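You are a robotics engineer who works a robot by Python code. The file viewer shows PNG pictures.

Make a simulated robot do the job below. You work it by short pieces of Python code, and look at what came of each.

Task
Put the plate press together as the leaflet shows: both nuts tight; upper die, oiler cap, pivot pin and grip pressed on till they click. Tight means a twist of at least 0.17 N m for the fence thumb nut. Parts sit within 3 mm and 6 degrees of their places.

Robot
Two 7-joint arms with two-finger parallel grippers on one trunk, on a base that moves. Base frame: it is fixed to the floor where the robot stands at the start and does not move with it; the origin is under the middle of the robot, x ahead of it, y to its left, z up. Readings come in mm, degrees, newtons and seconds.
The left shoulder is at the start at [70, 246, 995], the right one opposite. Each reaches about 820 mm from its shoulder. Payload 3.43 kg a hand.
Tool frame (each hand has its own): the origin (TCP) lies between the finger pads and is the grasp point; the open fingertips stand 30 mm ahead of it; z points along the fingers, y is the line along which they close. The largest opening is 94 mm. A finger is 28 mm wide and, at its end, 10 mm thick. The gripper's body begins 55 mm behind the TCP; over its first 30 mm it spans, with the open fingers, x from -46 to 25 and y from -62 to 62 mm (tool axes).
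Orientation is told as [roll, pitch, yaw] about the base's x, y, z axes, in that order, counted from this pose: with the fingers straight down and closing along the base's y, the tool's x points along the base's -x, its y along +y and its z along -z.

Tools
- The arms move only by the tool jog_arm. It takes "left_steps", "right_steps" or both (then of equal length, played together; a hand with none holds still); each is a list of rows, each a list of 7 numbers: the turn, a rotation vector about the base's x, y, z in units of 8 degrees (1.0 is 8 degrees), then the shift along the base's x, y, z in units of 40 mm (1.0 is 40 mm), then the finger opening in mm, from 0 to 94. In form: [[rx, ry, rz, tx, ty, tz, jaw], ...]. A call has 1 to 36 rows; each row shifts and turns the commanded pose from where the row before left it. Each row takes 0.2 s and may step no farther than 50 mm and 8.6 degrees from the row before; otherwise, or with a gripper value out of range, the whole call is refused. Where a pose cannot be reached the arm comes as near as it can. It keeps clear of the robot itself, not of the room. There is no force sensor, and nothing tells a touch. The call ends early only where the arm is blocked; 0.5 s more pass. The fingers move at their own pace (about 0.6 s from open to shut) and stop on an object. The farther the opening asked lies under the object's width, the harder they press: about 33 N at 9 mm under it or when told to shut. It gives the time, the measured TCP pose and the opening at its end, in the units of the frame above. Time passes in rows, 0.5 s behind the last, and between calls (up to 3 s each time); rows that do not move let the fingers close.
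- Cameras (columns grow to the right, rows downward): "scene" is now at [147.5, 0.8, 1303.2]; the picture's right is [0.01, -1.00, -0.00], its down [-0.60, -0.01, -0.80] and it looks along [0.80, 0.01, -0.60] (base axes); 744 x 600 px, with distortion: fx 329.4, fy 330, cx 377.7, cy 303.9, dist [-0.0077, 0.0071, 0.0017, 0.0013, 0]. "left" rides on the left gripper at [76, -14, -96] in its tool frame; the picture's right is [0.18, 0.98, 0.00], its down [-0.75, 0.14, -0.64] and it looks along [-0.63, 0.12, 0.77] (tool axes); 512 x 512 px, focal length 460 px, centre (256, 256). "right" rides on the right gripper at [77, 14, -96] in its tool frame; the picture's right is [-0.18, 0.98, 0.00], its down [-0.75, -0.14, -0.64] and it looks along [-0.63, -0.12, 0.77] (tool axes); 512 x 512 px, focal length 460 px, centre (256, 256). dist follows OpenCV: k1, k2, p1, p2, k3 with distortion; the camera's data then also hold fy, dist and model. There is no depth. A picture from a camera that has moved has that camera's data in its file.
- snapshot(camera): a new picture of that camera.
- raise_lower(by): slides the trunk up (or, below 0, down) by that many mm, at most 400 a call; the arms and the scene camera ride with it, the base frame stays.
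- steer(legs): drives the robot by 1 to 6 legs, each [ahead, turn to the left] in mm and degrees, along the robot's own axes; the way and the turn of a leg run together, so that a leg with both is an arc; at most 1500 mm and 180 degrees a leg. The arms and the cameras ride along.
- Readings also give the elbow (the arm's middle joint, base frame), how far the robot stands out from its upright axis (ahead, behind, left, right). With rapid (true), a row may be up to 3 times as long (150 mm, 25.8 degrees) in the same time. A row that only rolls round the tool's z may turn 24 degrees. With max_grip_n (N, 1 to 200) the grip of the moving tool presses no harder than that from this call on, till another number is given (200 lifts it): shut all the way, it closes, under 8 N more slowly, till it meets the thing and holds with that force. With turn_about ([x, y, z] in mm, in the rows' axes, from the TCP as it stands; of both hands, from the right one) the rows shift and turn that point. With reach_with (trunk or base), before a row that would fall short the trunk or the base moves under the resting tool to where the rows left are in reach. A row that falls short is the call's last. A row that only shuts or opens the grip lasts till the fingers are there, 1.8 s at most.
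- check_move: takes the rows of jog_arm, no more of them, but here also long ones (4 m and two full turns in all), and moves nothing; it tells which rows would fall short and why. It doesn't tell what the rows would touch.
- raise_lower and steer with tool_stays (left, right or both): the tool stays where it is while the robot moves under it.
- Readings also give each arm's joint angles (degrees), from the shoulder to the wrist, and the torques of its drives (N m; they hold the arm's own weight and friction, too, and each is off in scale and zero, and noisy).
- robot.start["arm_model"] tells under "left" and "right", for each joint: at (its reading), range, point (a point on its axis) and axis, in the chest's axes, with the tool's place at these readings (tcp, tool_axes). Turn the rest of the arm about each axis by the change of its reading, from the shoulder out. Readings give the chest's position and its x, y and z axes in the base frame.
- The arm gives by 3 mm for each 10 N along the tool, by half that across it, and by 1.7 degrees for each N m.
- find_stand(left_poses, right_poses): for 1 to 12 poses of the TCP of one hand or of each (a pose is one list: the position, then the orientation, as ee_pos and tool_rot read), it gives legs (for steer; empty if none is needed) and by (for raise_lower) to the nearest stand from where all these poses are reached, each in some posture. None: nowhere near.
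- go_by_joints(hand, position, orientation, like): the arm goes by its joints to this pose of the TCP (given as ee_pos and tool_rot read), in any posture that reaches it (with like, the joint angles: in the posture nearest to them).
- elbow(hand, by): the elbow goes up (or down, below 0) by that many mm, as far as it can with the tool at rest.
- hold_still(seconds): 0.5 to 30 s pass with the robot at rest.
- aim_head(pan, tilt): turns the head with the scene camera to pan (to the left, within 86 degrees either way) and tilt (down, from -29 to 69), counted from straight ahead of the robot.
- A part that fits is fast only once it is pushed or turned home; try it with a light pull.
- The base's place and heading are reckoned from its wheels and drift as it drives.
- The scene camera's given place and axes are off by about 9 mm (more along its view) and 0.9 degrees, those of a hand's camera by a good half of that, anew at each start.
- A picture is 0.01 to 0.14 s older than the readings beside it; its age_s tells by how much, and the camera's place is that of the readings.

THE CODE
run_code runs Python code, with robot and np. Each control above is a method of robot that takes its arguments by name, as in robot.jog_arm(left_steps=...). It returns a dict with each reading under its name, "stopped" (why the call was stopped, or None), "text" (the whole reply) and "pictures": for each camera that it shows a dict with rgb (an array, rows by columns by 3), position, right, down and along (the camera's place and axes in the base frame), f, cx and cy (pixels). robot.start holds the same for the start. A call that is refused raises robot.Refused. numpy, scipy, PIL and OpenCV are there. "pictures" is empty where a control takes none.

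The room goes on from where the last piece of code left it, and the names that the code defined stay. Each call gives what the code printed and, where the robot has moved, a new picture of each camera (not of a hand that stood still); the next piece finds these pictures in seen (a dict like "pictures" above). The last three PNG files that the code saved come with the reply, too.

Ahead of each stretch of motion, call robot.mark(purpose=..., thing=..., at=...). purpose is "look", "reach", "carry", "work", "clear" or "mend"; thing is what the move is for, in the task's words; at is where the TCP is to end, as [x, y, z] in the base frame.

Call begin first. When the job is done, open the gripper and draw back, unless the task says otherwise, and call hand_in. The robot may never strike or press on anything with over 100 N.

Request:
begin()

```text
The code runs in /workdir/runs/start0.
time: 0.0
left_ee_pos: [508.9, 162.3, 1038.3]
left_tool_rot: [0.0, -0.1, 0.0]
left_grip_width: 93.8
left_joint angles: [159.1, 11.1, 25.4, 84.3, 11.0, -97.4, 53.6]
left_joint torques: [12.3, 1.23, 2.94, -6.82, 0.08, -0.02, 0.05]
left_elbow: [197.5, 290.9, 1252.5]
right_ee_pos: [374.8, -197.5, 1004.7]
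right_tool_rot: [0.1, -0.1, 0.2]
right_grip_width: 93.7
right_joint angles: [165.8, 46.4, 42.7, 119.6, -10.8, -103.5, 82.3]
right_joint torques: [6.44, -2.66, 8.82, -3.96, 0.04, -0.05, -0.01]
right_elbow: [146.5, -445.5, 1195.4]
trunk travel left (down, up): [-575.0, 265.0]
robot x, y, heading: [-1.1, 1.7, -0.0]
stands out: [568.0, 272.0, 359.0, 520.0]
chest position: [0.5, 0.2, 994.1]
chest axes: [[1.0, 0.0, -0.0001], [0.0, 1.0, 0.0001], [0.0001, -0.0001, 1.0]]
head pan, tilt: [0.5, 36.7]
at 0 s; pictures: scene, right, left
```

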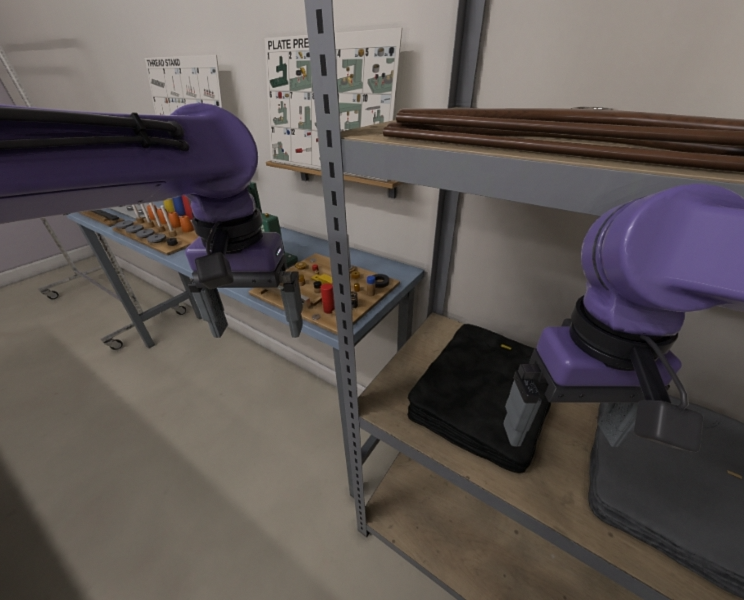

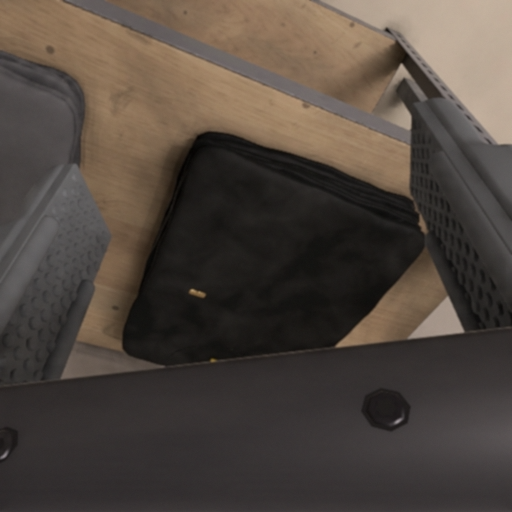

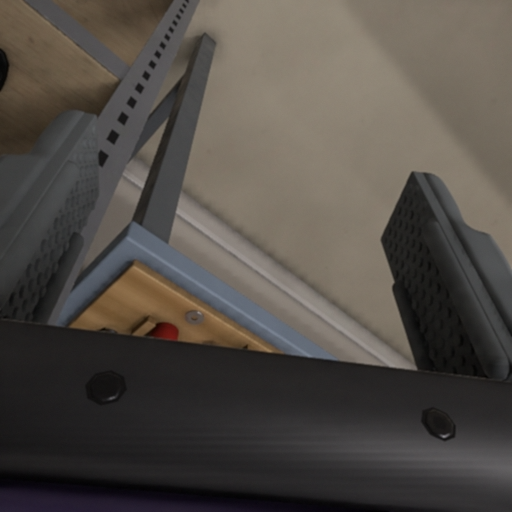

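```python
import numpy as np, cv2, json
from PIL import Image
print(robot.start.keys())
for k,v in robot.start.items():
    if k not in('pictures','text'): print(k, v)
p=robot.start['pictures']
for c in p: print(c,{k:(v if k!='rgb' else v.shape) for k,v in p[c].items()})
def crop(img,box,s,name):
    im=Image.fromarray(img).crop(box); im=im.resize((int(im.width*s),int(im.height*s)),Image.BICUBIC); im.save(name)
crop(p['scene']['rgb'],(230,10,450,350),3.5,'a.png')
print([m for m in dir(robot) if not m.startswith('_')])
```

```text
dict_keys(['stopped', 'text', 'time', 'left_ee_pos', 'left_tool_rot', 'left_grip_width', 'left_joint angles', 'left_joint torques', 'left_elbow', 'right_ee_pos', 'right_tool_rot', 'right_grip_width', 'right_joint angles', 'right_joint torques', 'right_elbow', 'trunk travel left (down, up)', 'robot x, y, heading', 'stands out', 'chest position', 'chest axes', 'head pan, tilt', 'pictures', 'arm_model'])
stopped None
time 0.0
left_ee_pos [508.9, 162.3, 1038.3]
left_tool_rot [0.0, -0.1, 0.0]
left_grip_width 93.8
left_joint angles [159.1, 11.1, 25.4, 84.3, 11.0, -97.4, 53.6]
left_joint torques [12.3, 1.23, 2.94, -6.82, 0.08, -0.02, 0.05]
left_elbow [197.5, 290.9, 1252.5]
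right_ee_pos [374.8, -197.5, 1004.7]
right_tool_rot [0.1, -0.1, 0.2]
right_grip_width 93.7
right_joint angles [165.8, 46.4, 42.7, 119.6, -10.8, -103.5, 82.3]
right_joint torques [6.44, -2.66, 8.82, -3.96, 0.04, -0.05, -0.01]
right_elbow [146.5, -445.5, 1195.4]
trunk travel left (down, up) [-575.0, 265.0]
robot x, y, heading [-1.1, 1.7, -0.0]
stands out [568.0, 272.0, 359.0, 520.0]
chest position [0.5, 0.2, 994.1]
chest axes [[1.0, 0.0, -0.0001], [0.0, 1.0, 0.0001], [0.0001, -0.0001, 1.0]]
head pan, tilt [0.5, 36.7]
arm_model {'left': {'at': [159.06, 11.15, 25.45, 84.33, 10.96, -97.4, 53.56], 'range': [[-66.0, 170.0], [-23.0, 147.0], [-147.0, 147.0], [2.0, 144.0], [-164.0, 164.0], [-164.0, 164.0], [-172.0, 172.0]], 'point': [[69.9, 177.1, 0.1], [69.9, 246.3, 0.1], [100.3, 263.1, 79.7], [197.3, 289.8, 258.1], [301.7, 253.9, 269.5], [507.2, 162.8, 234.6], [507.2, 162.8, 179.6]], 'axis': [[0.0, -1.0, 0.0001], [-0.934, 0.0, 0.3573], [-0.3505, -0.1934, -0.9164], [0.339, 0.8859, -0.3166], [-0.9034, 0.4004, 0.1533], [-0.6968, -0.5143, 0.5], [-0.0003, 0.0, 1.0]], 'slides': [False, False, False, False, False, False, False], 'tcp': [507.3, 162.8, 44.6], 'tool_axes': [[-1.0, 0.0, -0.0003], [0.0, 1.0, 0.0], [0.0003, 0.0, -1.0]]}, 'right': {'at': [165.75, 46.4, 42.7, 119.58, -10.83, -103.5, 82.31], 'range': [[-66.0, 170.0], [-23.0, 147.0], [-147.0, 147.0], [2.0, 144.0], [-164.0, 164.0], [-164.0, 164.0], [-172.0, 172.0]], 'point': [[69.9, -177.0, 0.1], [69.9, -246.2, 0.1], [84.6, -309.1, 58.2], [143.7, -442.0, 202.4], [228.9, -372.0, 216.1], [374.6, -198.2, 199.5], [374.7, -198.2, 144.5]], 'axis': [[0.0, -1.0, 0.0001], [0.9693, 0.0, -0.246], [0.1696, -0.7241, 0.6685], [-0.5265, 0.5069, 0.6826], [0.6408, 0.7642, -0.0733], [0.8591, -0.1137, -0.4989], [0.0016, 0.0012, -1.0]], 'slides': [False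, False, False, False, False, False, False], 'tcp': [374.9, -198.0, 9.5], 'tool_axes': [[-1.0, -0.0017, -0.0016], [-0.0017, 1.0, 0.0012], [0.0016, 0.0012, -1.0]]}}
scene {'position': array([1.4750e+02, 8.0000e-01, 1.3032e+03]), 'right': array([ 9.3e-03, -1.0e+00, -1.0e-04]), 'down': array([-0.5973, -0.0055, -0.802 ]), 'along': array([ 0.8019,  0.0075, -0.5974]), 'f': 329.4, 'cx': 377.7, 'cy': 303.9, 'fy': 330.0, 'dist': array([-0.0077,  0.0071,  0.0017,  0.0013,  0.    ]), 'model': 'radial', 'age_s': 0.032, 'rgb': (600, 744, 3)}
right {'position': array([ 298.2, -185.9, 1100.7]), 'right': array([0.1806, 0.9835, 0.0024]), 'down': array([ 0.7538, -0.14  ,  0.642 ]), 'along': array([ 0.6318, -0.1141, -0.7667]), 'f': 460.3, 'cx': 256.0, 'cy': 256.0, 'age_s': 0.024, 'rgb': (512, 512, 3)}
left {'position': array([ 430.6,  147.9, 1135.3]), 'right': array([-0.1834,  0.983 , -0.0011]), 'down': array([0.7538, 0.1413, 0.6417]), 'along': array([ 0.6309,  0.1169, -0.767 ]), 'f': 460.3, 'cx': 256.0, 'cy': 256.0, 'age_s': 0.042, 'rgb': (512, 512, 3)}
['Refused', 'start']
at 0 s; pictures: a.png
```

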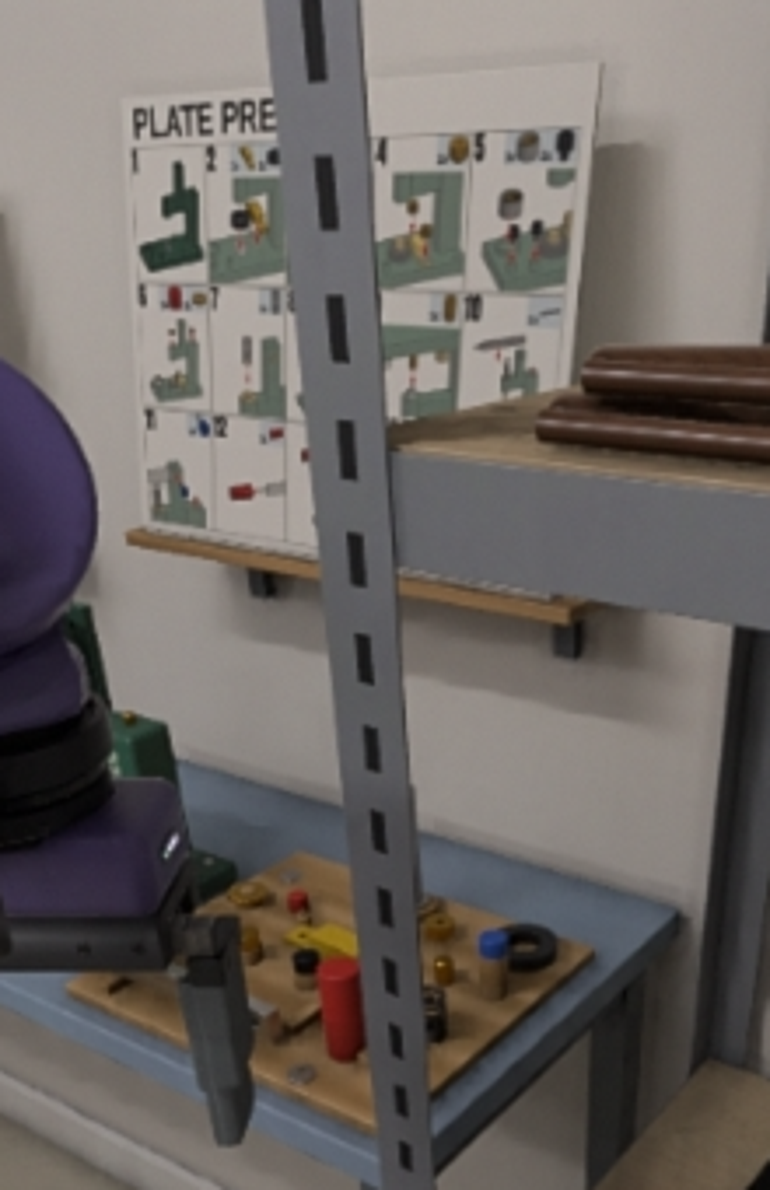

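```python
from scipy.spatial.transform import Rotation as Rot
np.set_printoptions(precision=1,suppress=True,linewidth=160)
def ray(p,u,v):
    if 'dist' in p and p.get('dist') is not None:
        K=np.array([[p['f'],0,p['cx']],[0,p.get('fy',p['f']),p['cy']],[0,0,1]])
        x,y=cv2.undistortPoints(np.array([[[u,v]]],float),K,np.array(p['dist'],float))[0,0]
    else:
        x=(u-p['cx'])/p['f']; y=(v-p['cy'])/p['f']
    d=np.array(p['along'])+x*np.array(p['right'])+y*np.array(p['down'])
    return np.array(p['position'],float),d/np.linalg.norm(d)
def hit(p,u,v,z):
    o,d=ray(p,u,v); return o+d*(z-o[2])/d[2]
def proj(p,P):
    P=np.atleast_2d(np.array(P,float))-np.array(p['position'])
    X=np.stack([P@p['right'],P@p['down'],P@p['along']],1)
    K=np.array([[p['f'],0,p['cx']],[0,p.get('fy',p['f']),p['cy']],[0,0,1]])
    dist=np.array(p['dist'],float) if p.get('dist') is not None else np.zeros(5)
    return cv2.projectPoints(X,np.zeros(3),np.zeros(3),K,dist)[0][:,0,:]
def tri(*obs):
    A=np.zeros((3,3));b=np.zeros(3);R=[ray(*o) for o in obs]
    for o,d in R:
        M=np.eye(3)-np.outer(d,d);A+=M;b+=M@o
    X=np.linalg.solve(A,b)
    return X,[round(float(np.linalg.norm(np.cross(X-o,d))),1) for o,d in R]
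S0=robot.start['pictures']['scene'];L0=robot.start['pictures']['left'];R0=robot.start['pictures']['right']
for n,uv in dict(shelfpost=(364,534),benchleg=(353,497),benchleg2=(151,346),wheel=(115,347),wallbase=(330,392),wallbase2=(215,325)).items(): print(n,hit(S0,*uv,0))
print('bench corner',tri((S0,348,340),(L0,133,224)))
print('tray corner',tri((S0,346,334),(L0,135,262)))
print('leg',hit(L0,207,38,0))
for z in(700,750,800):
  print(z,[hit(S0,*uv,z) for uv in[(348,340),(424,269),(68,213),(250,292),(398,282),(316,254)]])
```

```text
shelfpost [582.3  52.5   0. ]
benchleg [700.   98.2   0. ]
benchleg2 [1488.3 1301.6    0. ]
wheel [1479.1 1501.9    0. ]
wallbase [1177.3  243.3    0. ]
wallbase2 [1673.5 1011.1    0. ]
bench corner (array([712.6,  77. , 774.1]), [2.5, 2.5])
tray corner (array([763. ,  82.4, 759.4]), [7.3, 7.3])
leg [741.7  89.9   0. ]
700 [array([795.3,  86.3, 700. ]), array([1167.2, -155.1,  700. ]), array([1694.2, 1539.6,  700. ]), array([1018.1,  421.6,  700. ]), array([1081. ,  -58.8,  700. ]), array([1276.5,  249.2,  700. ])]
750 [array([741.6,  79.2, 750. ]), array([1082.7, -142.2,  750. ]), array([1566. , 1412.1,  750. ]), array([945.9, 386.8, 750. ]), array([1003.6,  -53.9,  750. ]), array([1182.9,  228.6,  750. ])]
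800 [array([687.9,  72.1, 800. ]), array([ 998.1, -129.3,  800. ]), array([1437.8, 1284.5,  800. ]), array([873.8, 351.9, 800. ]), array([926.2, -48.9, 800. ]), array([1089.3,  208. ,  800. ])]
at 0 s; pictures: none, as the robot has not moved
```

```python
robot.mark(purpose="look",thing="floor on the way to the plate press",at=[508.9,162.3,1038.3])
r=robot.aim_head(pan=80,tilt=45)
print(r['text'])
```

```text
time: 1.9
left_ee_pos: [508.9, 162.3, 1038.3]
left_tool_rot: [0.0, -0.1, 0.0]
left_grip_width: 93.8
left_joint angles: [159.1, 11.1, 25.4, 84.3, 11.0, -97.4, 53.6]
left_joint torques: [12.46, 1.56, 2.97, -6.82, 0.11, -0.01, 0.05]
left_elbow: [197.5, 290.9, 1252.5]
right_ee_pos: [374.8, -197.5, 1004.7]
right_tool_rot: [0.1, -0.1, 0.2]
right_grip_width: 93.7
right_joint angles: [165.8, 46.4, 42.7, 119.6, -10.8, -103.5, 82.3]
right_joint torques: [6.52, -2.63, 8.71, -4.08, 0.0, -0.04, 0.01]
right_elbow: [146.5, -445.5, 1195.4]
trunk travel left (down, up): [-575.0, 265.0]
robot x, y, heading: [-1.1, 1.7, -0.0]
stands out: [568.0, 272.0, 359.0, 520.0]
chest position: [0.5, 0.2, 994.1]
chest axes: [[1.0, 0.0, -0.0001], [0.0, 1.0, 0.0], [0.0001, 0.0, 1.0]]
head pan, tilt: [79.9, 45.0]
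at 2 s; pictures: scene
```

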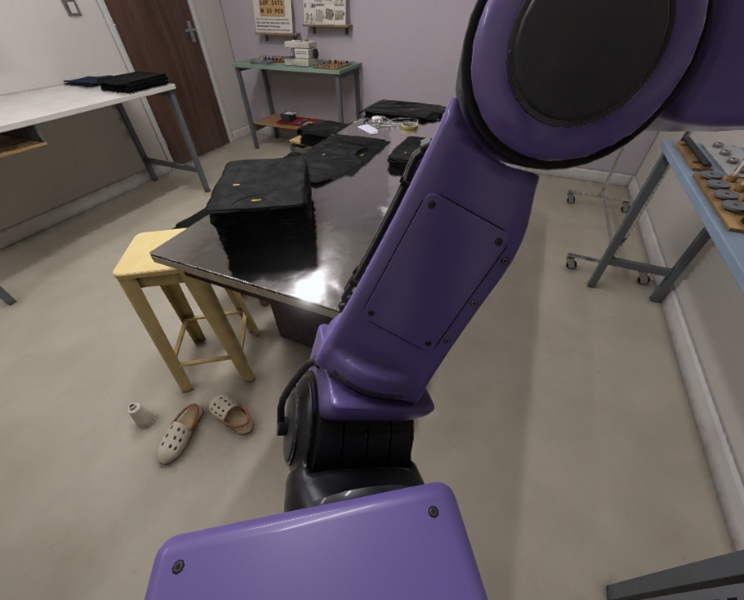

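```python
S1=seen['scene']
C=np.array([713,77.]);nn=np.array([.85,-.526]);tt=np.array([.526,.85])
def nt(P): P=np.array(P)[:2]-C; return np.array([P@nn,P@tt])
for z in (700,760,820):
  print(z)
  for n,uv in dict(c1=(150,255),e=(338,313),far=(445,120),far2=(365,106)).items(): P=hit(S1,*uv,z);print('  ',n,P,nt(P))
for n,uv in dict(shoe=(250,430),shoe2=(165,463),stool=(250,380),ped=(280,336),ped2=(312,347),leg=(592,286),leg2=(656,301),wall=(690,400),wall2=(744,560),shadow=(520,400),shadow2=(535,260)).items(): P=hit(S1,*uv,0);print(n,P,nt(P))
for uv in[(663,142),(744,285)]: P=hit(S1,*uv,775);print(P,nt(P))
print(nt([0,0]))
```

```text
700
   c1 [-464.9  991.6  700. ] [-1482.3   157.8]
   e [ 67.2 654.3 700. ] [-852.6  151. ]
   far [ 810.5 2070.1  700. ] [-965.5 1745.4]
   far2 [ 400.4 2436.2  700. ] [-1506.7  1840.9]
760
   c1 [-410.9  899.7  760. ] [-1388.    108.1]
   e [ 67.  596.7 760. ] [-822.4  102. ]
   far [ 734.7 1868.4  760. ] [-923.8 1534.2]
   far2 [ 366.3 2197.3  760. ] [-1410.   1619.9]
820
   c1 [-356.8  807.8  820. ] [-1293.8    58.5]
   e [ 66.9 539.2 820. ] [-792.3   53. ]
   far [ 658.9 1666.8  820. ] [-882.2 1322.9]
   far2 [ 332.3 1958.4  820. ] [-1313.2  1398.9]
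shoe [-338.1  745.    -0. ] [-1244.8    14.9]
shoe2 [-640.2  671.2    0. ] [-1462.8  -206.8]
stool [-359.8  982.     0. ] [-1387.9   205. ]
ped [-234.4 1218.2    0. ] [-1405.6   471.6]
ped2 [ -77.6 1119.9    0. ] [-1220.6   470.6]
leg [1551.8 1283.8    0. ] [  78.2 1467. ]
leg2 [1824.4 1109.5    0. ] [ 401.6 1462.2]
wall [1504.9  553.9    0. ] [422.3 821.9]
wall2 [1210.6   60.6    0. ] [431.5 247.8]
shadow [789.5 678.5   0. ] [-251.3  551.5]
shadow2 [1349.1 1570.7    0. ] [-245.  1604.2]
[1547.1 1356.6  775. ] [  35.9 1526.4]
[1008.3  508.2  775. ] [ 24.2 521.8]
[-565.5 -440.5]
at 2 s; pictures: none, as the robot has not moved
```

```python
from scipy.optimize import least_squares
AM=robot.start['arm_model']
def fk(h,q,full=False):
    m=AM[h];R=np.eye(3);T=np.zeros(3);pts=[]
    for i in range(7):
        a=np.array(m['axis'][i]);a=a/np.linalg.norm(a);p=np.array(m['point'][i])
        pts.append(R@p+T)
        Ri=Rot.from_rotvec(a*np.radians(q[i]-m['at'][i])).as_matrix()
        T=T+R@(p-Ri@p);R=R@Ri
    tcp=R@np.array(m['tcp'])+T;Rt=R@np.array(m['tool_axes']).T
    return (tcp,Rt,np.array(pts)) if full else (tcp,Rt)
R_down=np.diag([-1.,1,-1])
def rpy2R(rpy): return Rot.from_euler('xyz',rpy,degrees=True).as_matrix()@R_down
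def R2rpy(R): return Rot.from_matrix(R@R_down.T).as_euler('xyz',degrees=True)
def ik(h,p,R,q0,fix=None,w=0.002):
    rg=np.array(AM[h]['range']);q0=np.clip(np.array(q0,float),rg[:,0]+.01,rg[:,1]-.01)
    def f(q):
        t,Rt=fk(h,q);e=[*(t-p),*(Rot.from_matrix(Rt@R.T).as_rotvec()*300),*(w*(q-q0))]
        if fix: e.append((q[fix[0]]-fix[1])*2)
        return e
    s=least_squares(f,q0,bounds=(rg[:,0],rg[:,1]),max_nfev=80)
    return s.x,np.linalg.norm(s.fun[:6])
q=robot.start['right_joint angles']
for P in ([375,-198,10],[330,-198,-100],[400,-150,0],[450,-150,0]):
  print(P);qq=q
  for q3 in range(60,-100,-15):
    qq,e=ik('right',np.array(P),R_down,qq,fix=(2,q3))
    if e<3: print('  ',qq,round(e,1),fk('right',qq,True)[2][3])
for uv in[(400,333),(450,348)]: print(nt(hit(S1,*uv,760)))
for uv in[(0,460),(100,598),(0,335),(330,598)]: print(nt(hit(S0,*uv,0)))
print(S1['position'])
```

```text
[375, -198, 10]
   [ 150.6   54.1   60.   119.4  -13.1 -115.    95.5] 0.0 [ 176.4 -465.6  159. ]
   [ 163.8   47.7   45.   119.4  -11.2 -105.3   84.4] 0.0 [ 148.7 -446.1  196.4]
[330, -198, -100]
   [ 138.8   64.7   60.   138.6  -33.2 -104.   100.3] 0.0 [ 177.7 -497.1  100.9]
   [153.6  59.4  45.  138.6 -32.5 -94.7  92.6] 0.0 [ 162.2 -484.6  139.2]
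   [168.3  47.9  30.  138.6 -28.6 -81.   79.9] 0.0 [ 136.4 -451.2  195.7]
[400, -150, 0]
   [ 147.1   43.    60.   113.7  -15.6 -106.1   92.4] 0.0 [ 207.  -424.7  184.6]
   [160.1  35.1  45.  113.7 -10.4 -95.5  79.5] 0.0 [ 174.1 -395.7  227. ]
   [170.   23.7  32.2 113.3  -1.2 -86.6  64.7] 2.4 [ 141.7 -348.3  263. ]
[450, -150, 0]
   [ 141.7   38.3   60.   103.2  -17.2 -106.9   87.5] 0.0 [ 232.1 -405.3  182. ]
   [153.6  30.7  45.  103.2 -11.1 -96.4  75.1] 0.0 [ 204.1 -376.2  223.3]
   [164.1  18.2  30.  103.2   0.7 -86.8  59.2] 0.0 [ 171.2 -322.7  262. ]
[-676.5   98.3]
[-570.9   98.4]
[-668.4 1306.2]
[-657.6  492.4]
[-405.9 2297.6]
[-290.3  -95.8]
[  65.9   88.8 1289.5]
at 2 s; pictures: none, as the robot has not moved
```

```python
robot.mark(purpose="look",thing="floor behind the robot",at=[508.9,162.3,1038.3])
r=robot.aim_head(pan=-84,tilt=62)
```

```text
at 5 s; pictures: scene
```

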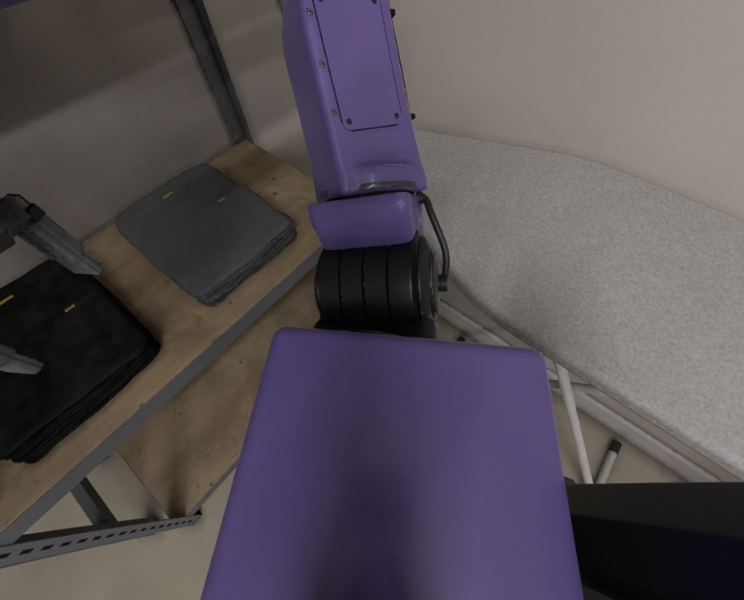

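```python
S2=seen['scene'];print(S2['position'])
for z in(800,880,950):
  print(z,[ (hit(S2,*uv,z)[:2],nt(hit(S2,*uv,z))) for uv in[(452,275),(555,360),(744,478)]])
for uv in[(615,445),(600,484),(462,338),(198,517),(744,490),(590,405)]: P=hit(S2,*uv,0);print(uv,P,nt(P))
X,e=tri((S2,198,517),(S0,364,534));print(X,e,nt(X))
X,e=tri((S2,6,301),(S0,507,347));print(X,e,nt(X))
for z in (560,600,640):print(z,[nt(hit(S2,*uv,z)) for uv in[(0,535),(320,250)]],[nt(hit(S0,*uv,z)) for uv in[(362,417),(690,598)]])
```

```text
[  57.4  -70.1 1265.5]
800 [(array([ -35.4, -383.8]), array([-393.7, -785.3])), (array([-185.3, -250.9]), array([-591.1, -751.2])), (array([-394.2, -121.2]), array([-836.9, -750.9]))]
880 [(array([ -19.4, -329.9]), array([-408.6, -731.1])), (array([-143.6, -219.8]), array([-572. , -702.9])), (array([-316.6, -112.4]), array([-775.5, -702.6]))]
950 [(array([  -5.5, -282.7]), array([-421.5, -683.7])), (array([-107.1, -192.6]), array([-555.2, -660.6])), (array([-248.7, -104.8]), array([-721.8, -660.3]))]
(615, 445) [-766.6 -265.7   -0. ] [-1077.4 -1069.6]
(600, 484) [-687.9 -136.     0. ] [-1078.7  -918. ]
(462, 338) [-235.1 -617.4    0. ] [ -440.6 -1088.9]
(198, 517) [626.8  96.8   0. ] [-83.7 -28.5]
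(744, 490) [-1155.2  -172.4     0. ] [-1456.8 -1194.6]
(590, 405) [-706.4 -397.4    0. ] [ -956.9 -1149.9]
[438.7  38.4 423.3] [3.5, 3.5] [-212.8 -177.1]
[ 603.  -238.8  860.7] [3.2, 3.2] [  72.6 -326.3]
560 [array([-3.9,  2.2]), array([ -30.1, -801. ])] [array([-32.1, -55.9]), array([ -21.7, -728.7])]
600 [array([-30.9, -24.5]), array([ -55.6, -782.2])] [array([-54.1, -72.4]), array([ -44.3, -708.9])]
640 [array([-57.9, -51.3]), array([ -81.1, -763.5])] [array([-76.1, -88.9]), array([ -66.8, -689.2])]
at 5 s; pictures: none, as the robot has not moved
```

```python
def pose(r,h): return np.array(r[h+'_ee_pos']),rpy2R(r[h+'_tool_rot'])
def draw(p,segs,box=None,s=4,name='a.png',pts=None):
    im=Image.fromarray(p['rgb'])
    if box is None: box=(0,0,im.width,im.height)
    im=im.crop(box);im=np.array(im.resize((int(im.width*s),int(im.height*s)),Image.BICUBIC))
    f=lambda P:((proj(p,P)-np.array(box[:2])+.5)*s-.5)
    for sg in segs:
        uv=f(sg)
        cv2.polylines(im,[np.round(uv*16).astype(np.int32)],False,(0,255,255),1,cv2.LINE_AA,4)
    if pts is not None:
        for u in f(pts): cv2.drawMarker(im,(int(round(u[0])),int(round(u[1]))),(255,0,255),cv2.MARKER_CROSS,10,1)
    if name: Image.fromarray(im).save(name)
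    return im
def fingers(P,R,w):
    out=[]
    for sg in(1,-1):
        a=sg*w/2;b=sg*(w/2+10)
        out.append(np.array([[-14,a,30],[14,a,30],[14,b,30],[-14,b,30],[-14,a,30]])@R.T+P)
    return out
st=robot.start
a=draw(S0,fingers(*pose(st,'left'),94),(180,250,330,360),4,None)
b=draw(S0,fingers(*pose(st,'right'),94),(490,360,640,470),4,None)
c=draw(S2,fingers(*pose(st,'right'),94),(0,230,150,400),4,None)
Image.fromarray(np.vstack([np.hstack([a,b]),np.hstack([c,c*0])])).save('a.png')
for z in(750,800,880,950): print(z,[nt(hit(S2,*uv,z)) for uv in[(560,152),(744,215),(555,360)]])
for P in ([400,-20,0],[420,-30,10],[420,-30,-40],[380,0,-40]):
  print(P);qq=q
  for q1 in (150,160,168):
    qq,e=ik('right',np.array(P),R_down,qq,fix=(0,q1))
    if e<3: print('  ',qq,round(e,1),fk('right',qq,True)[2][3])
```

```text
750 [array([ -403.9, -1269.3]), array([ -781.3, -1313. ]), array([-603. , -781.4])]
800 [array([ -411.3, -1191.7]), array([ -752. , -1231.2]), array([-591.1, -751.2])]
880 [array([ -423.1, -1067.7]), array([ -705.3, -1100.4]), array([-572. , -702.9])]
950 [array([-433.4, -959.1]), array([-664.3, -985.9]), array([-555.2, -660.6])]
[400, -20, 0]
   [150.   16.2  58.3 101.3  -6.9 -92.4  88.8] 0.0 [ 225.9 -302.9  239.2]
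   [160.    8.8  47.5 101.3   3.4 -85.9  76.4] 0.0 [ 187.6 -269.   265.3]
   [168.    0.3  38.7 101.3  15.5 -82.6  64.7] 0.0 [ 152.7 -229.1  278.6]
[420, -30, 10]
   [150.   15.9  56.2  97.5  -5.4 -94.7  85.9] 0.0 [ 226.7 -301.8  238.9]
   [160.    7.7  44.4  97.4   5.8 -88.1  73. ] 0.0 [ 188.8 -264.6  265.1]
   [168.   -2.   34.5  97.4  19.2 -85.   60.5] 0.0 [ 153.8 -219.4  277.5]
[420, -30, -40]
   [150.   13.6  51.  102.6  -9.2 -83.4  80.8] 0.0 [ 229.4 -291.7  239.2]
   [160.    3.8  40.  102.6   4.5 -76.8  66.5] 0.0 [ 190.4 -246.3  265. ]
   [168.   -7.5  30.8 102.6  21.1 -74.6  52.4] 0.0 [ 154.  -193.4  273.7]
[380, 0, -40]
   [150.   12.6  57.4 106.3 -10.  -82.9  88.6] 0.0 [ 227.7 -284.9  241.6]
   [160.    5.   48.  106.3   1.6 -76.7  75.8] 0.0 [ 187.8 -249.6  266.2]
   [168.   -3.2  40.7 106.3  14.5 -73.9  63.9] 0.0 [ 151.7 -210.8  277.2]
at 5 s; pictures: a.png
```

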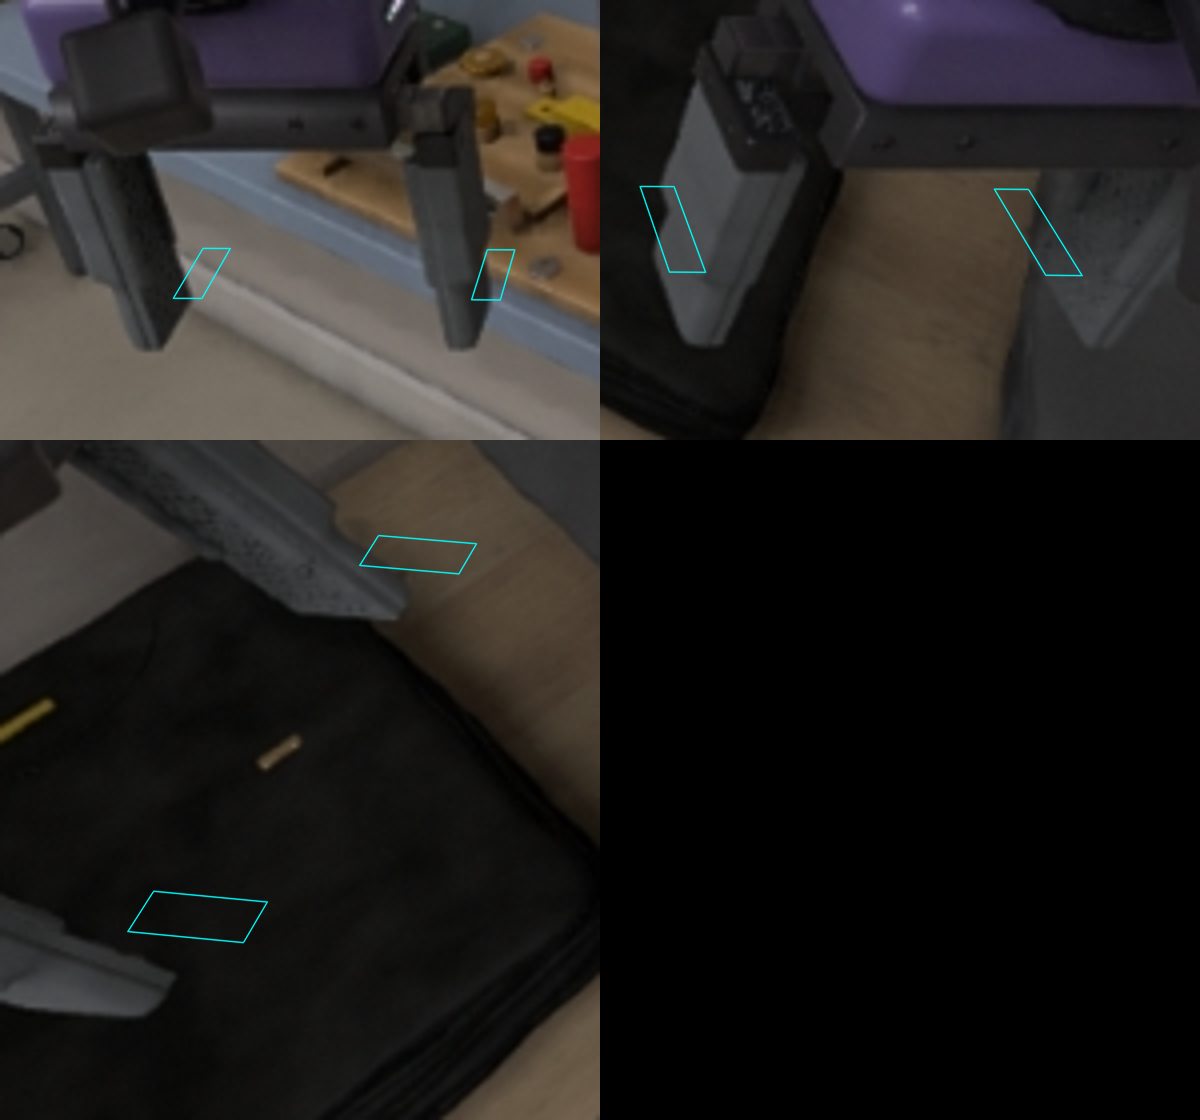

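```python
CAL={'scene':np.zeros(6),'left':np.zeros(6),'right':np.zeros(6)}
def corr(p,c):
    p=dict(p);M=np.array([p['right'],p['down'],p['along']]).T
    U,_,Vt=np.linalg.svd(M);M=U@Vt
    p['position']=np.array(p['position'])+M@c[3:]
    M=M@Rot.from_rotvec(np.radians(c[:3])).as_matrix()
    p['right'],p['down'],p['along']=M.T
    return p
PL,RL=pose(st,'left');PR,RR=pose(st,'right')
sobs=[(S0,PL+RL@[14,52,30],(217,336.8)),(S0,PL+RL@[14,-52,30],(294.5,336.8)),
(S0,PR+RR@[14,52,30],(514.5,446)),(S0,PR+RR@[14,-52,30],(614.5,446.2)),
(S2,PR+RR@[14,-47,30],(99,274.5)),(S2,PR+RR@[-14,-47,30],(74.5,272.5)),(S2,PR+RR@[14,57,30],(36.5,373.7)),(S2,PR+RR@[-14,57,30],(12,372))]
def res(c):
    e=[(proj(corr(p,c),P)[0]-uv)/1.0 for p,P,uv in sobs]
    e.append(tri((corr(S2,c),198,517),(corr(S0,c),364,534))[1][:1]*1)
    e.append((hit(corr(S2,c),198,517,0)-hit(corr(S0,c),364,534,0))[:2]/10)
    return np.concatenate(e+[c[:3]/0.9,c[3:]/9])
s=least_squares(res,np.zeros(6));print(np.round(s.x,2).tolist(),s.fun)
CAL['scene']=s.x
s0,s1,s2=[corr(p,s.x) for p in(S0,S1,S2)]
print('corner',tri((s0,348,340),(L0,133,224)))
print('post',hit(s0,364,534,0),hit(s2,198,517,0))
for uv in[(348,340),(424,269),(68,213)]: print(hit(s0,*uv,780))
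for uv in[(663,142),(744,285)]: print(hit(s1,*uv,780))
```

```text
[1.05, -0.38, 0.34, 7.53, -6.7, 14.85] [ 1.4 -0.1  0.7 -0.1 -0.1 -0.2 -0.4  0.2  0.4  1.1 -0.6  1.1  2.4 -0.3 -3.2 -1.4  1.2  0.8  0.2  1.2 -0.4  0.4  0.8 -0.7  1.6]
corner (array([697.2,  76.3, 807.3]), [12.6, 12.6])
post [623.7  57.8   0. ] [631.2  59.4   0. ]
[743.1  74.4 780. ]
[1078.  -138.5  780. ]
[1603.3 1426.   780. ]
[1571.5 1396.3  780. ]
[1001.2  526.   780. ]
at 5 s; pictures: none, as the robot has not moved
```

```python
C=np.array([743,74.]);tt=np.array([.537,.844]);nn=np.array([.844,-.537])
print('robot',nt([0,0]),'post',nt([627,58]))
for z in(750,800,880,950): print('board',z,[nt(hit(s2,*uv,z)) for uv in[(560,152),(744,215),(452,275),(555,360),(744,478)]])
for uv in[(615,445),(600,484),(462,338),(744,490),(590,405)]: print('floor',uv,nt(hit(s2,*uv,0)))
for z in (560,600,640):print('shelf',z,[nt(hit(s2,*uv,z)) for uv in[(0,535),(320,250)]],[nt(hit(s0,*uv,z)) for uv in[(362,417),(690,598)]])
for z in (700,760):
  print('table',z,[nt(hit(s1,*uv,z)) for uv in[(150,255),(338,313),(450,348),(445,120),(365,106)]])
for uv in[(280,336),(312,347),(250,380),(690,400),(744,560),(520,400)]: print(uv,nt(hit(s1,*uv,0)))
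for uv in[(0,460),(100,598),(0,335),(330,598)]: print(nt(hit(s0,*uv,0)))
crop(S1['rgb'],(260,80,560,420),3,'a.png')
```

```text
robot [-587.4 -461.4] post [-89.3 -75.8]
board 750 [array([ -405.7, -1306.5]), array([ -778.5, -1343.5]), array([-391.8, -854.3]), array([-607.8, -816.6]), array([-871.7, -816. ])]
board 800 [array([ -415. , -1227.2]), array([ -750.8, -1260.5]), array([-402.4, -819.7]), array([-597. , -785.7]), array([-834.8, -785.2])]
board 880 [array([ -429.8, -1100.3]), array([ -706.6, -1127.8]), array([-419.4, -764.4]), array([-579.9, -736.3]), array([-775.9, -735.9])]
board 950 [array([-442.7, -989.3]), array([ -668. , -1011.6]), array([-434.3, -716. ]), array([-564.8, -693.1]), array([-724.3, -692.8])]
floor (615, 445) [-1061.1 -1115. ]
floor (600, 484) [-1063.3  -964.6]
floor (462, 338) [ -430.6 -1133.3]
floor (744, 490) [-1430.8 -1239.3]
floor (590, 405) [ -942.2 -1194.7]
shelf 560 [array([-18.7, -37.2]), array([ -32. , -838.2])] [array([-30.1, -51.2]), array([ -16.5, -724.6])]
shelf 600 [array([-46.4, -64.1]), array([ -58.8, -819. ])] [array([-52.6, -69. ]), array([ -39.7, -705.9])]
shelf 640 [array([-74. , -90.9]), array([ -85.7, -799.8])] [array([-75. , -86.7]), array([ -63. , -687.2])]
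table 700 [array([-1544.9,   162.9]), array([-892.9,  156.1]), array([-609.8,  152.3]), array([-1046.8,  1854.6]), array([-1636.1,  1987.3])]
table 760 [array([-1445.6,   111.8]), array([-860.6,  105.7]), array([-606.5,  102.3]), array([-998.7, 1629.6]), array([-1527.4,  1748.7])]
(280, 336) [-1470.8   486.3]
(312, 347) [-1281.4   485.9]
(250, 380) [-1446.7   214.2]
(690, 400) [363.1 845.1]
(744, 560) [373.8 269. ]
(520, 400) [-303.7  571.1]
[-688.3 1339.8]
[-663.   501.5]
[-435.2 2396.6]
[-285.1  -87.2]
at 5 s; pictures: a.png
```

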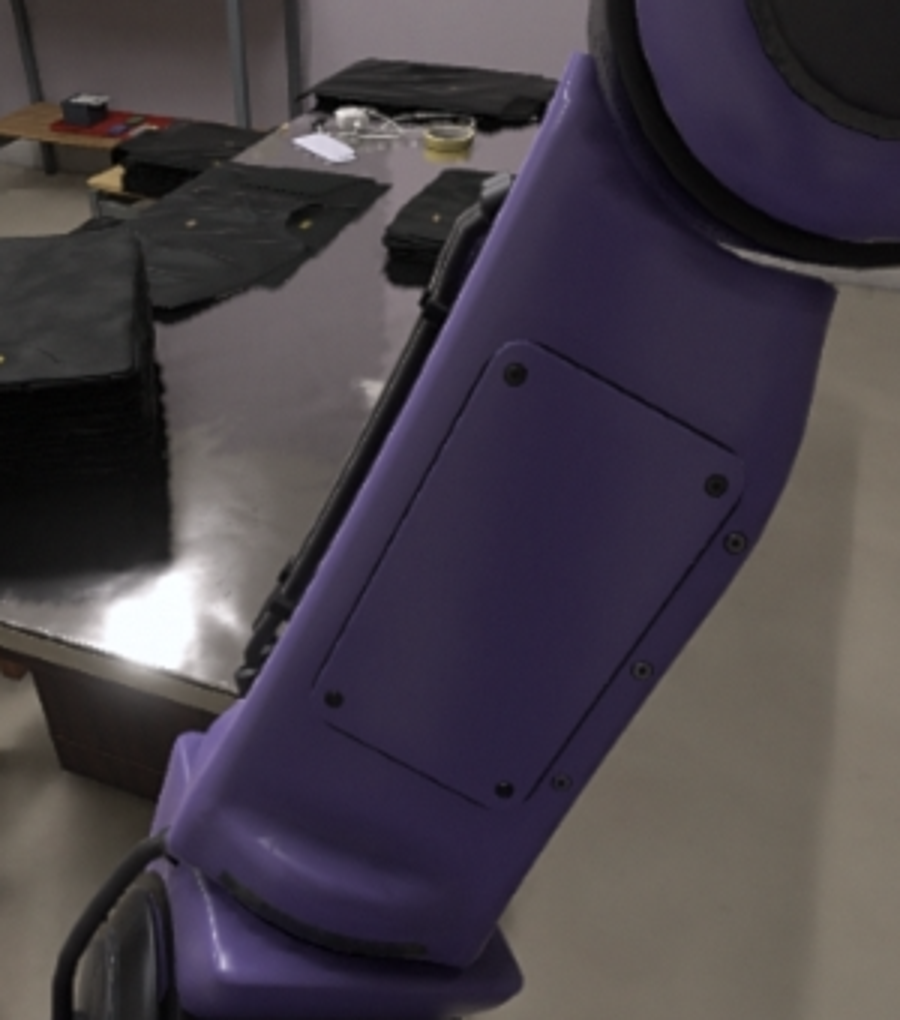

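```python
q0=np.array(st['right_joint angles'])
qq,e=ik('right',np.array([400,-25,10.]),R_down,[160,8.8,47.5,101.3,3.4,-85.9,76.4],fix=(0,160));print(qq,e)
for a in np.linspace(0,1,6):
    t,R_,pts=fk('right',q0+(qq-q0)*a,True);print(t,pts[3],round(t[:2]@nn),R2rpy(R_))
robot.mark(purpose="reach",thing="plate press (tuck the right arm for the narrow aisle)",at=[400,-25,1004])
r=robot.go_by_joints(hand='right',position=[400,-25,1004],orientation=[0,0,0],like=qq.tolist())
print(r['text'])
r=robot.aim_head(pan=35,tilt=45)
```

```text
[160.   10.4  48.3 100.8   3.4 -88.3  77.6] 4.8565719531397854e-06
[ 374.7 -197.9    9.7] [ 143.5 -442.   202.5] 423 [ 0.1 -0.1  0.1]
[ 383.5 -170.3   16.9] [ 153.3 -413.2  223.4] 415 [-0.2  0.1 -0.6]
[ 391.  -138.7   21. ] [ 162.9 -381.8  240.2] 404 [-0.4  0.1 -0.9]
[ 396.7 -103.6   21.5] [ 172.  -348.1  252.9] 390 [-0.4  0.  -0.9]
[399.9 -65.4  17.9] [ 180.2 -312.8  261.1] 373 [-0.3 -0.  -0.6]
[400. -25.  10.] [ 187.1 -276.5  264.8] 351 [0. 0. 0.]
time: 6.6
left_ee_pos: [509.0, 162.1, 1038.3]
left_tool_rot: [0.0, -0.1, 0.0]
left_grip_width: 93.8
left_joint angles: [159.0, 11.1, 25.5, 84.3, 11.0, -97.4, 53.6]
left_joint torques: [12.34, 1.98, 2.87, -6.87, 0.1, -0.02, 0.08]
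left_elbow: [195.7, 289.3, 1250.5]
right_ee_pos: [399.9, -24.4, 1003.8]
right_tool_rot: [0.1, 0.2, 0.1]
right_grip_width: 93.7
right_joint angles: [158.8, 11.2, 49.4, 100.8, 2.4, -88.9, 78.9]
right_joint torques: [7.77, 2.74, 5.41, -4.5, -0.05, 0.04, -0.07]
right_elbow: [193.0, -278.5, 1256.9]
trunk travel left (down, up): [-575.0, 265.0]
robot x, y, heading: [-1.1, 1.7, -0.0]
stands out: [568.0, 272.0, 359.0, 348.0]
chest position: [0.4, 0.2, 994.1]
chest axes: [[1.0, 0.0, 0.0], [0.0, 1.0, 0.0001], [0.0, -0.0001, 1.0]]
head pan, tilt: [-84.1, 62.0]
at 9 s; pictures: scene, right
```

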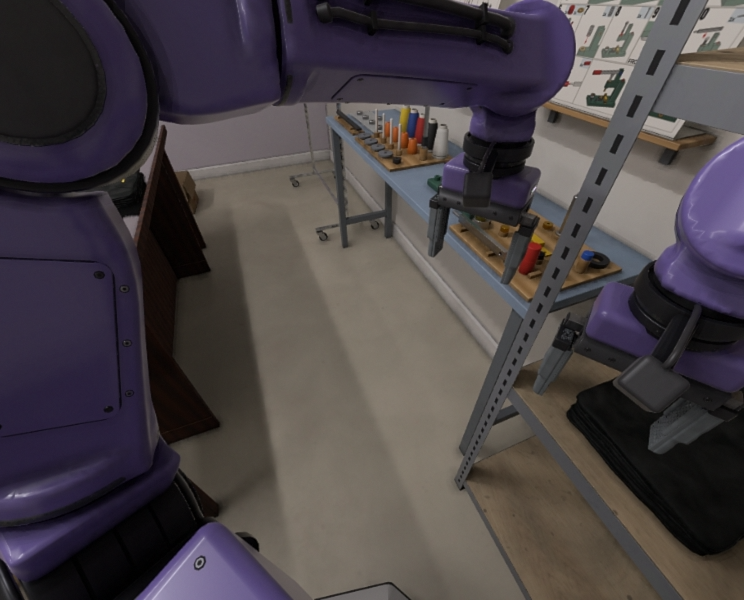

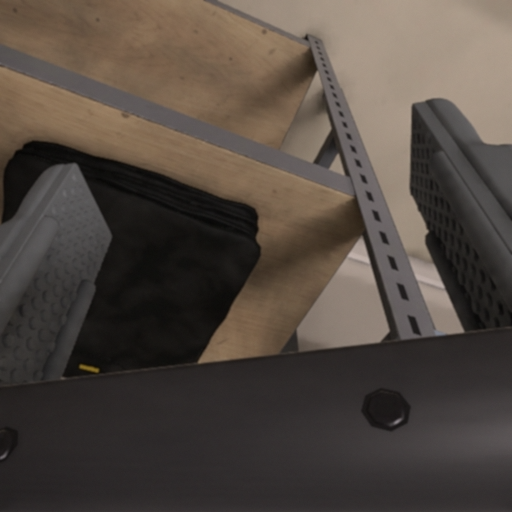

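```python
S3=seen['scene'];s3=corr(S3,CAL['scene'])
for uv in[(220,425),(209,270),(218,512),(461,488),(462,452),(344,247),(388,236)]: print(uv,nt(hit(s3,*uv,0)))
for z in(700,760,820):print(z,[nt(hit(s3,*uv,z)) for uv in[(163,126),(135,243)]])
print([nt(hit(s3,*uv,780)) for uv in[(527,318),(327,120),(452,232),(530,300),(620,268)]])
for z in(100,200,300):print(z,[hit(s3,*uv,z) for uv in[(390,583),(310,598),(410,598),(250,538)]])
print(nt(hit(seen['right'],311,36,0)))
crop(S3['rgb'],(80,100,440,600),2.2,'a.png')
```

```text
(220, 425) [-866.5  490.4]
(209, 270) [-869.5 1603.6]
(218, 512) [-891.8  166.6]
(461, 488) [-86.3 -87.2]
(462, 452) [-13.8  18.3]
(344, 247) [   2. 1506.]
(388, 236) [ 334.9 1513.1]
700 [array([-871.8, 2149.5]), array([-883.2,  789.8])]
760 [array([-833.3, 1893.6]), array([-843.6,  673.7])]
820 [array([-794.9, 1637.8]), array([-804. ,  557.6])]
[array([-29.8, -16.2]), array([ -13.8, 1550.6]), array([  4.4, 334.7]), array([13.8, 25.2]), array([295.7,  31. ])]
100 [array([254. , 106.5, 100. ]), array([104.4, 266. , 100. ]), array([259.4,  45.7, 100. ]), array([ 98.6, 506.1, 100. ])]
200 [array([244.5, 102.1, 200. ]), array([107.5, 248.1, 200. ]), array([249.4,  46.4, 200. ]), array([102.2, 468. , 200. ])]
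300 [array([234.9,  97.7, 300. ]), array([110.6, 230.2, 300. ]), array([239.4,  47.2, 300. ]), array([105.8, 429.8, 300. ])]
[-94.3 -80.2]
at 9 s; pictures: a.png
```

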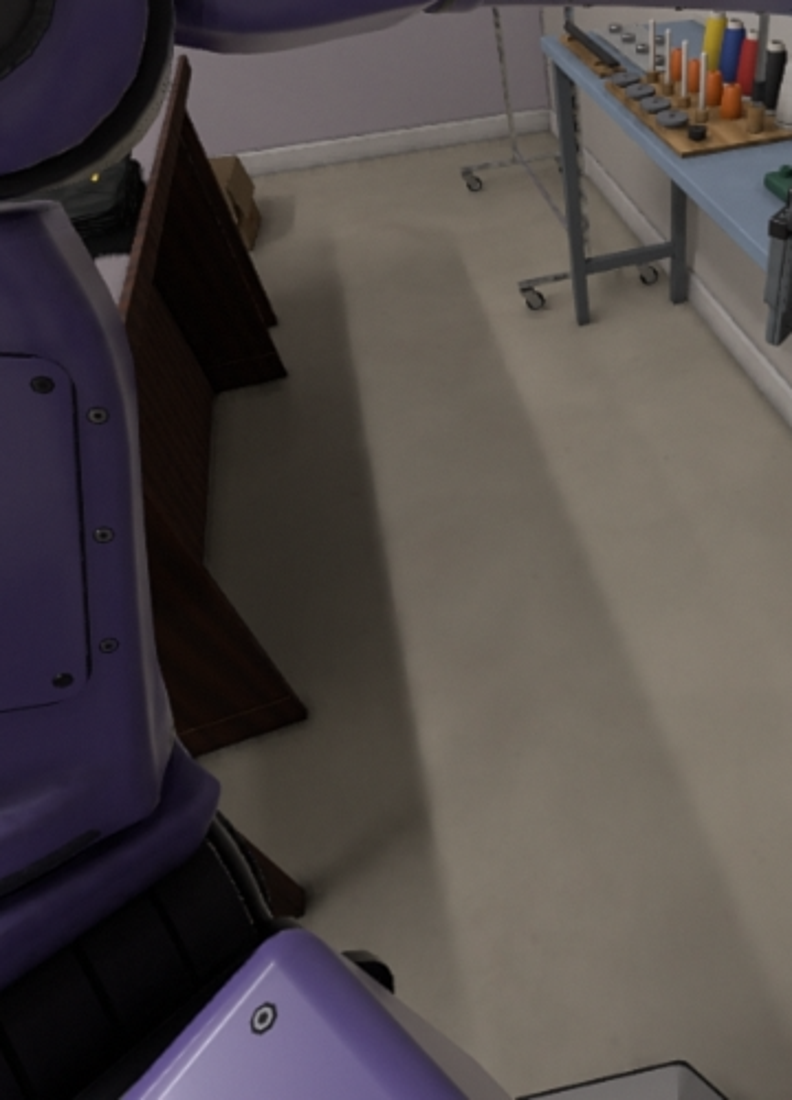

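```python
robot.mark(purpose="reach",thing="plate press",at=[700,860,1004])
r=robot.steer(legs=[[120,55],[600,0]])
print(r['text']);print(nt(r['robot x, y, heading']))
if not r['stopped']:
    r=robot.aim_head(pan=-62,tilt=22)
```

```text
time: 14.9
left_ee_pos: [640.2, 1033.2, 1039.5]
left_tool_rot: [0.0, 0.0, 53.4]
left_grip_width: 93.8
left_joint angles: [159.1, 11.1, 25.4, 84.3, 11.0, -97.5, 53.5]
left_joint torques: [12.61, 1.86, 2.87, -6.63, 0.02, 0.07, 0.05]
left_elbow: [351.4, 858.8, 1254.2]
right_ee_pos: [725.1, 835.8, 1003.5]
right_tool_rot: [0.2, 0.0, 53.3]
right_grip_width: 93.7
right_joint angles: [159.0, 11.2, 49.4, 101.0, 2.2, -88.5, 78.8]
right_joint torques: [7.96, 2.62, 5.44, -4.64, -0.06, 0.07, -0.04]
right_elbow: [807.5, 514.4, 1256.1]
trunk travel left (down, up): [-575.0, 265.0]
robot x, y, heading: [466.3, 527.3, 53.5]
stands out: [567.0, 272.0, 359.0, 348.0]
chest position: [466.5, 529.7, 995.2]
chest axes: [[0.5976, 0.8018, 0.0006], [-0.8018, 0.5976, 0.0], [-0.0004, -0.0005, 1.0]]
head pan, tilt: [35.1, 45.0]
[-477.  234.]
at 17 s; pictures: scene, right, left
```

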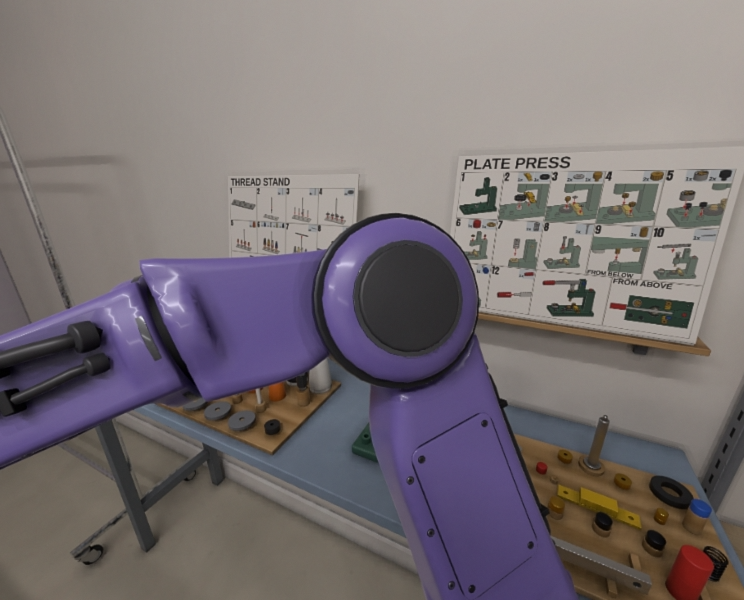

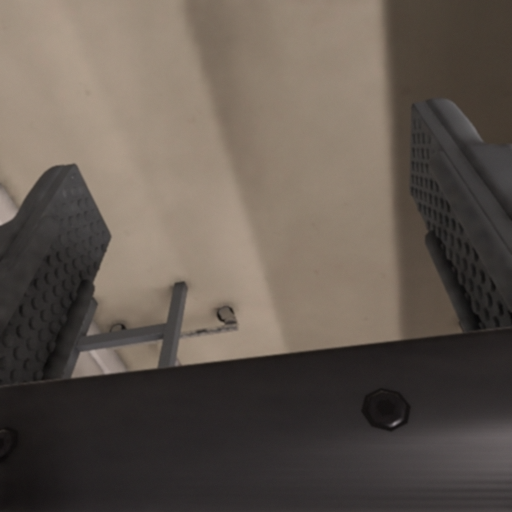

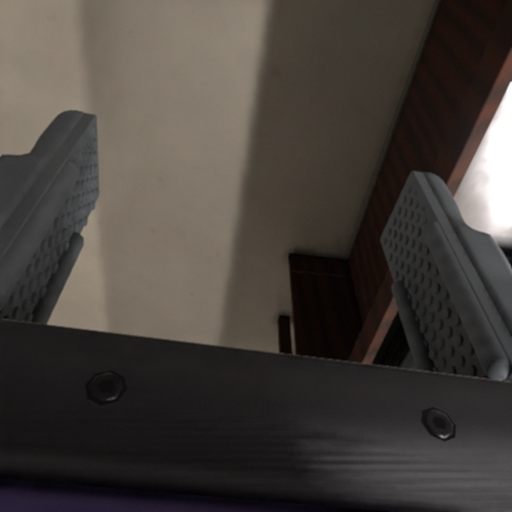

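```python
S4=seen['scene'];s4=corr(S4,CAL['scene'])
crop(S4['rgb'],(440,140,744,360),4.5,'a.png')
crop(S4['rgb'],(500,400,744,600),4.5,'b.png')
print('press base corner',nt(hit(s4,352,452,780)),nt(hit(s3,428,184,780)))
print('press base right/back', nt(hit(s0,297,258,800)))
o,d=ray(s0,253,183)
for z in(1000,1050,1100): print(z,nt(hit(s0,253,183,z)))
print('ram top',tri((s4,604,418),(s3,575,196)))
print('leaflet',tri((s4,459,156),(s0,265,38)),tri((s4,744,148),(s0,402,28)),tri((s4,710,349),(s0,398,184)))
print([nt(hit(s4,*uv,780)) for uv in[(273,451),(339,385),(680,447),(400,535),(135,405)]])
```

```text
press base corner [115.9 607.7] [ 94.8 640.5]
press base right/back [209.8 367.3]
1000 [251.9 565.4]
1050 [135.5 407.8]
1100 [ 19.1 250.2]
ram top (array([1015. ,   95.9,  930.7]), [9.0, 9.0])
leaflet (array([1254.1,  298.7, 1367.3]), [0.5, 0.5]) (array([1055.5,  -47.3, 1366.9]), [1.6, 1.6]) (array([1001.9,  -46.1, 1067.8]), [2.7, 2.7])
[array([ 49.1, 765.9]), array([317.5, 758.3]), array([417. , -36.2]), array([ -7.4, 451.5]), array([  25.6, 1205.8])]
at 17 s; pictures: a.png, b.png
```

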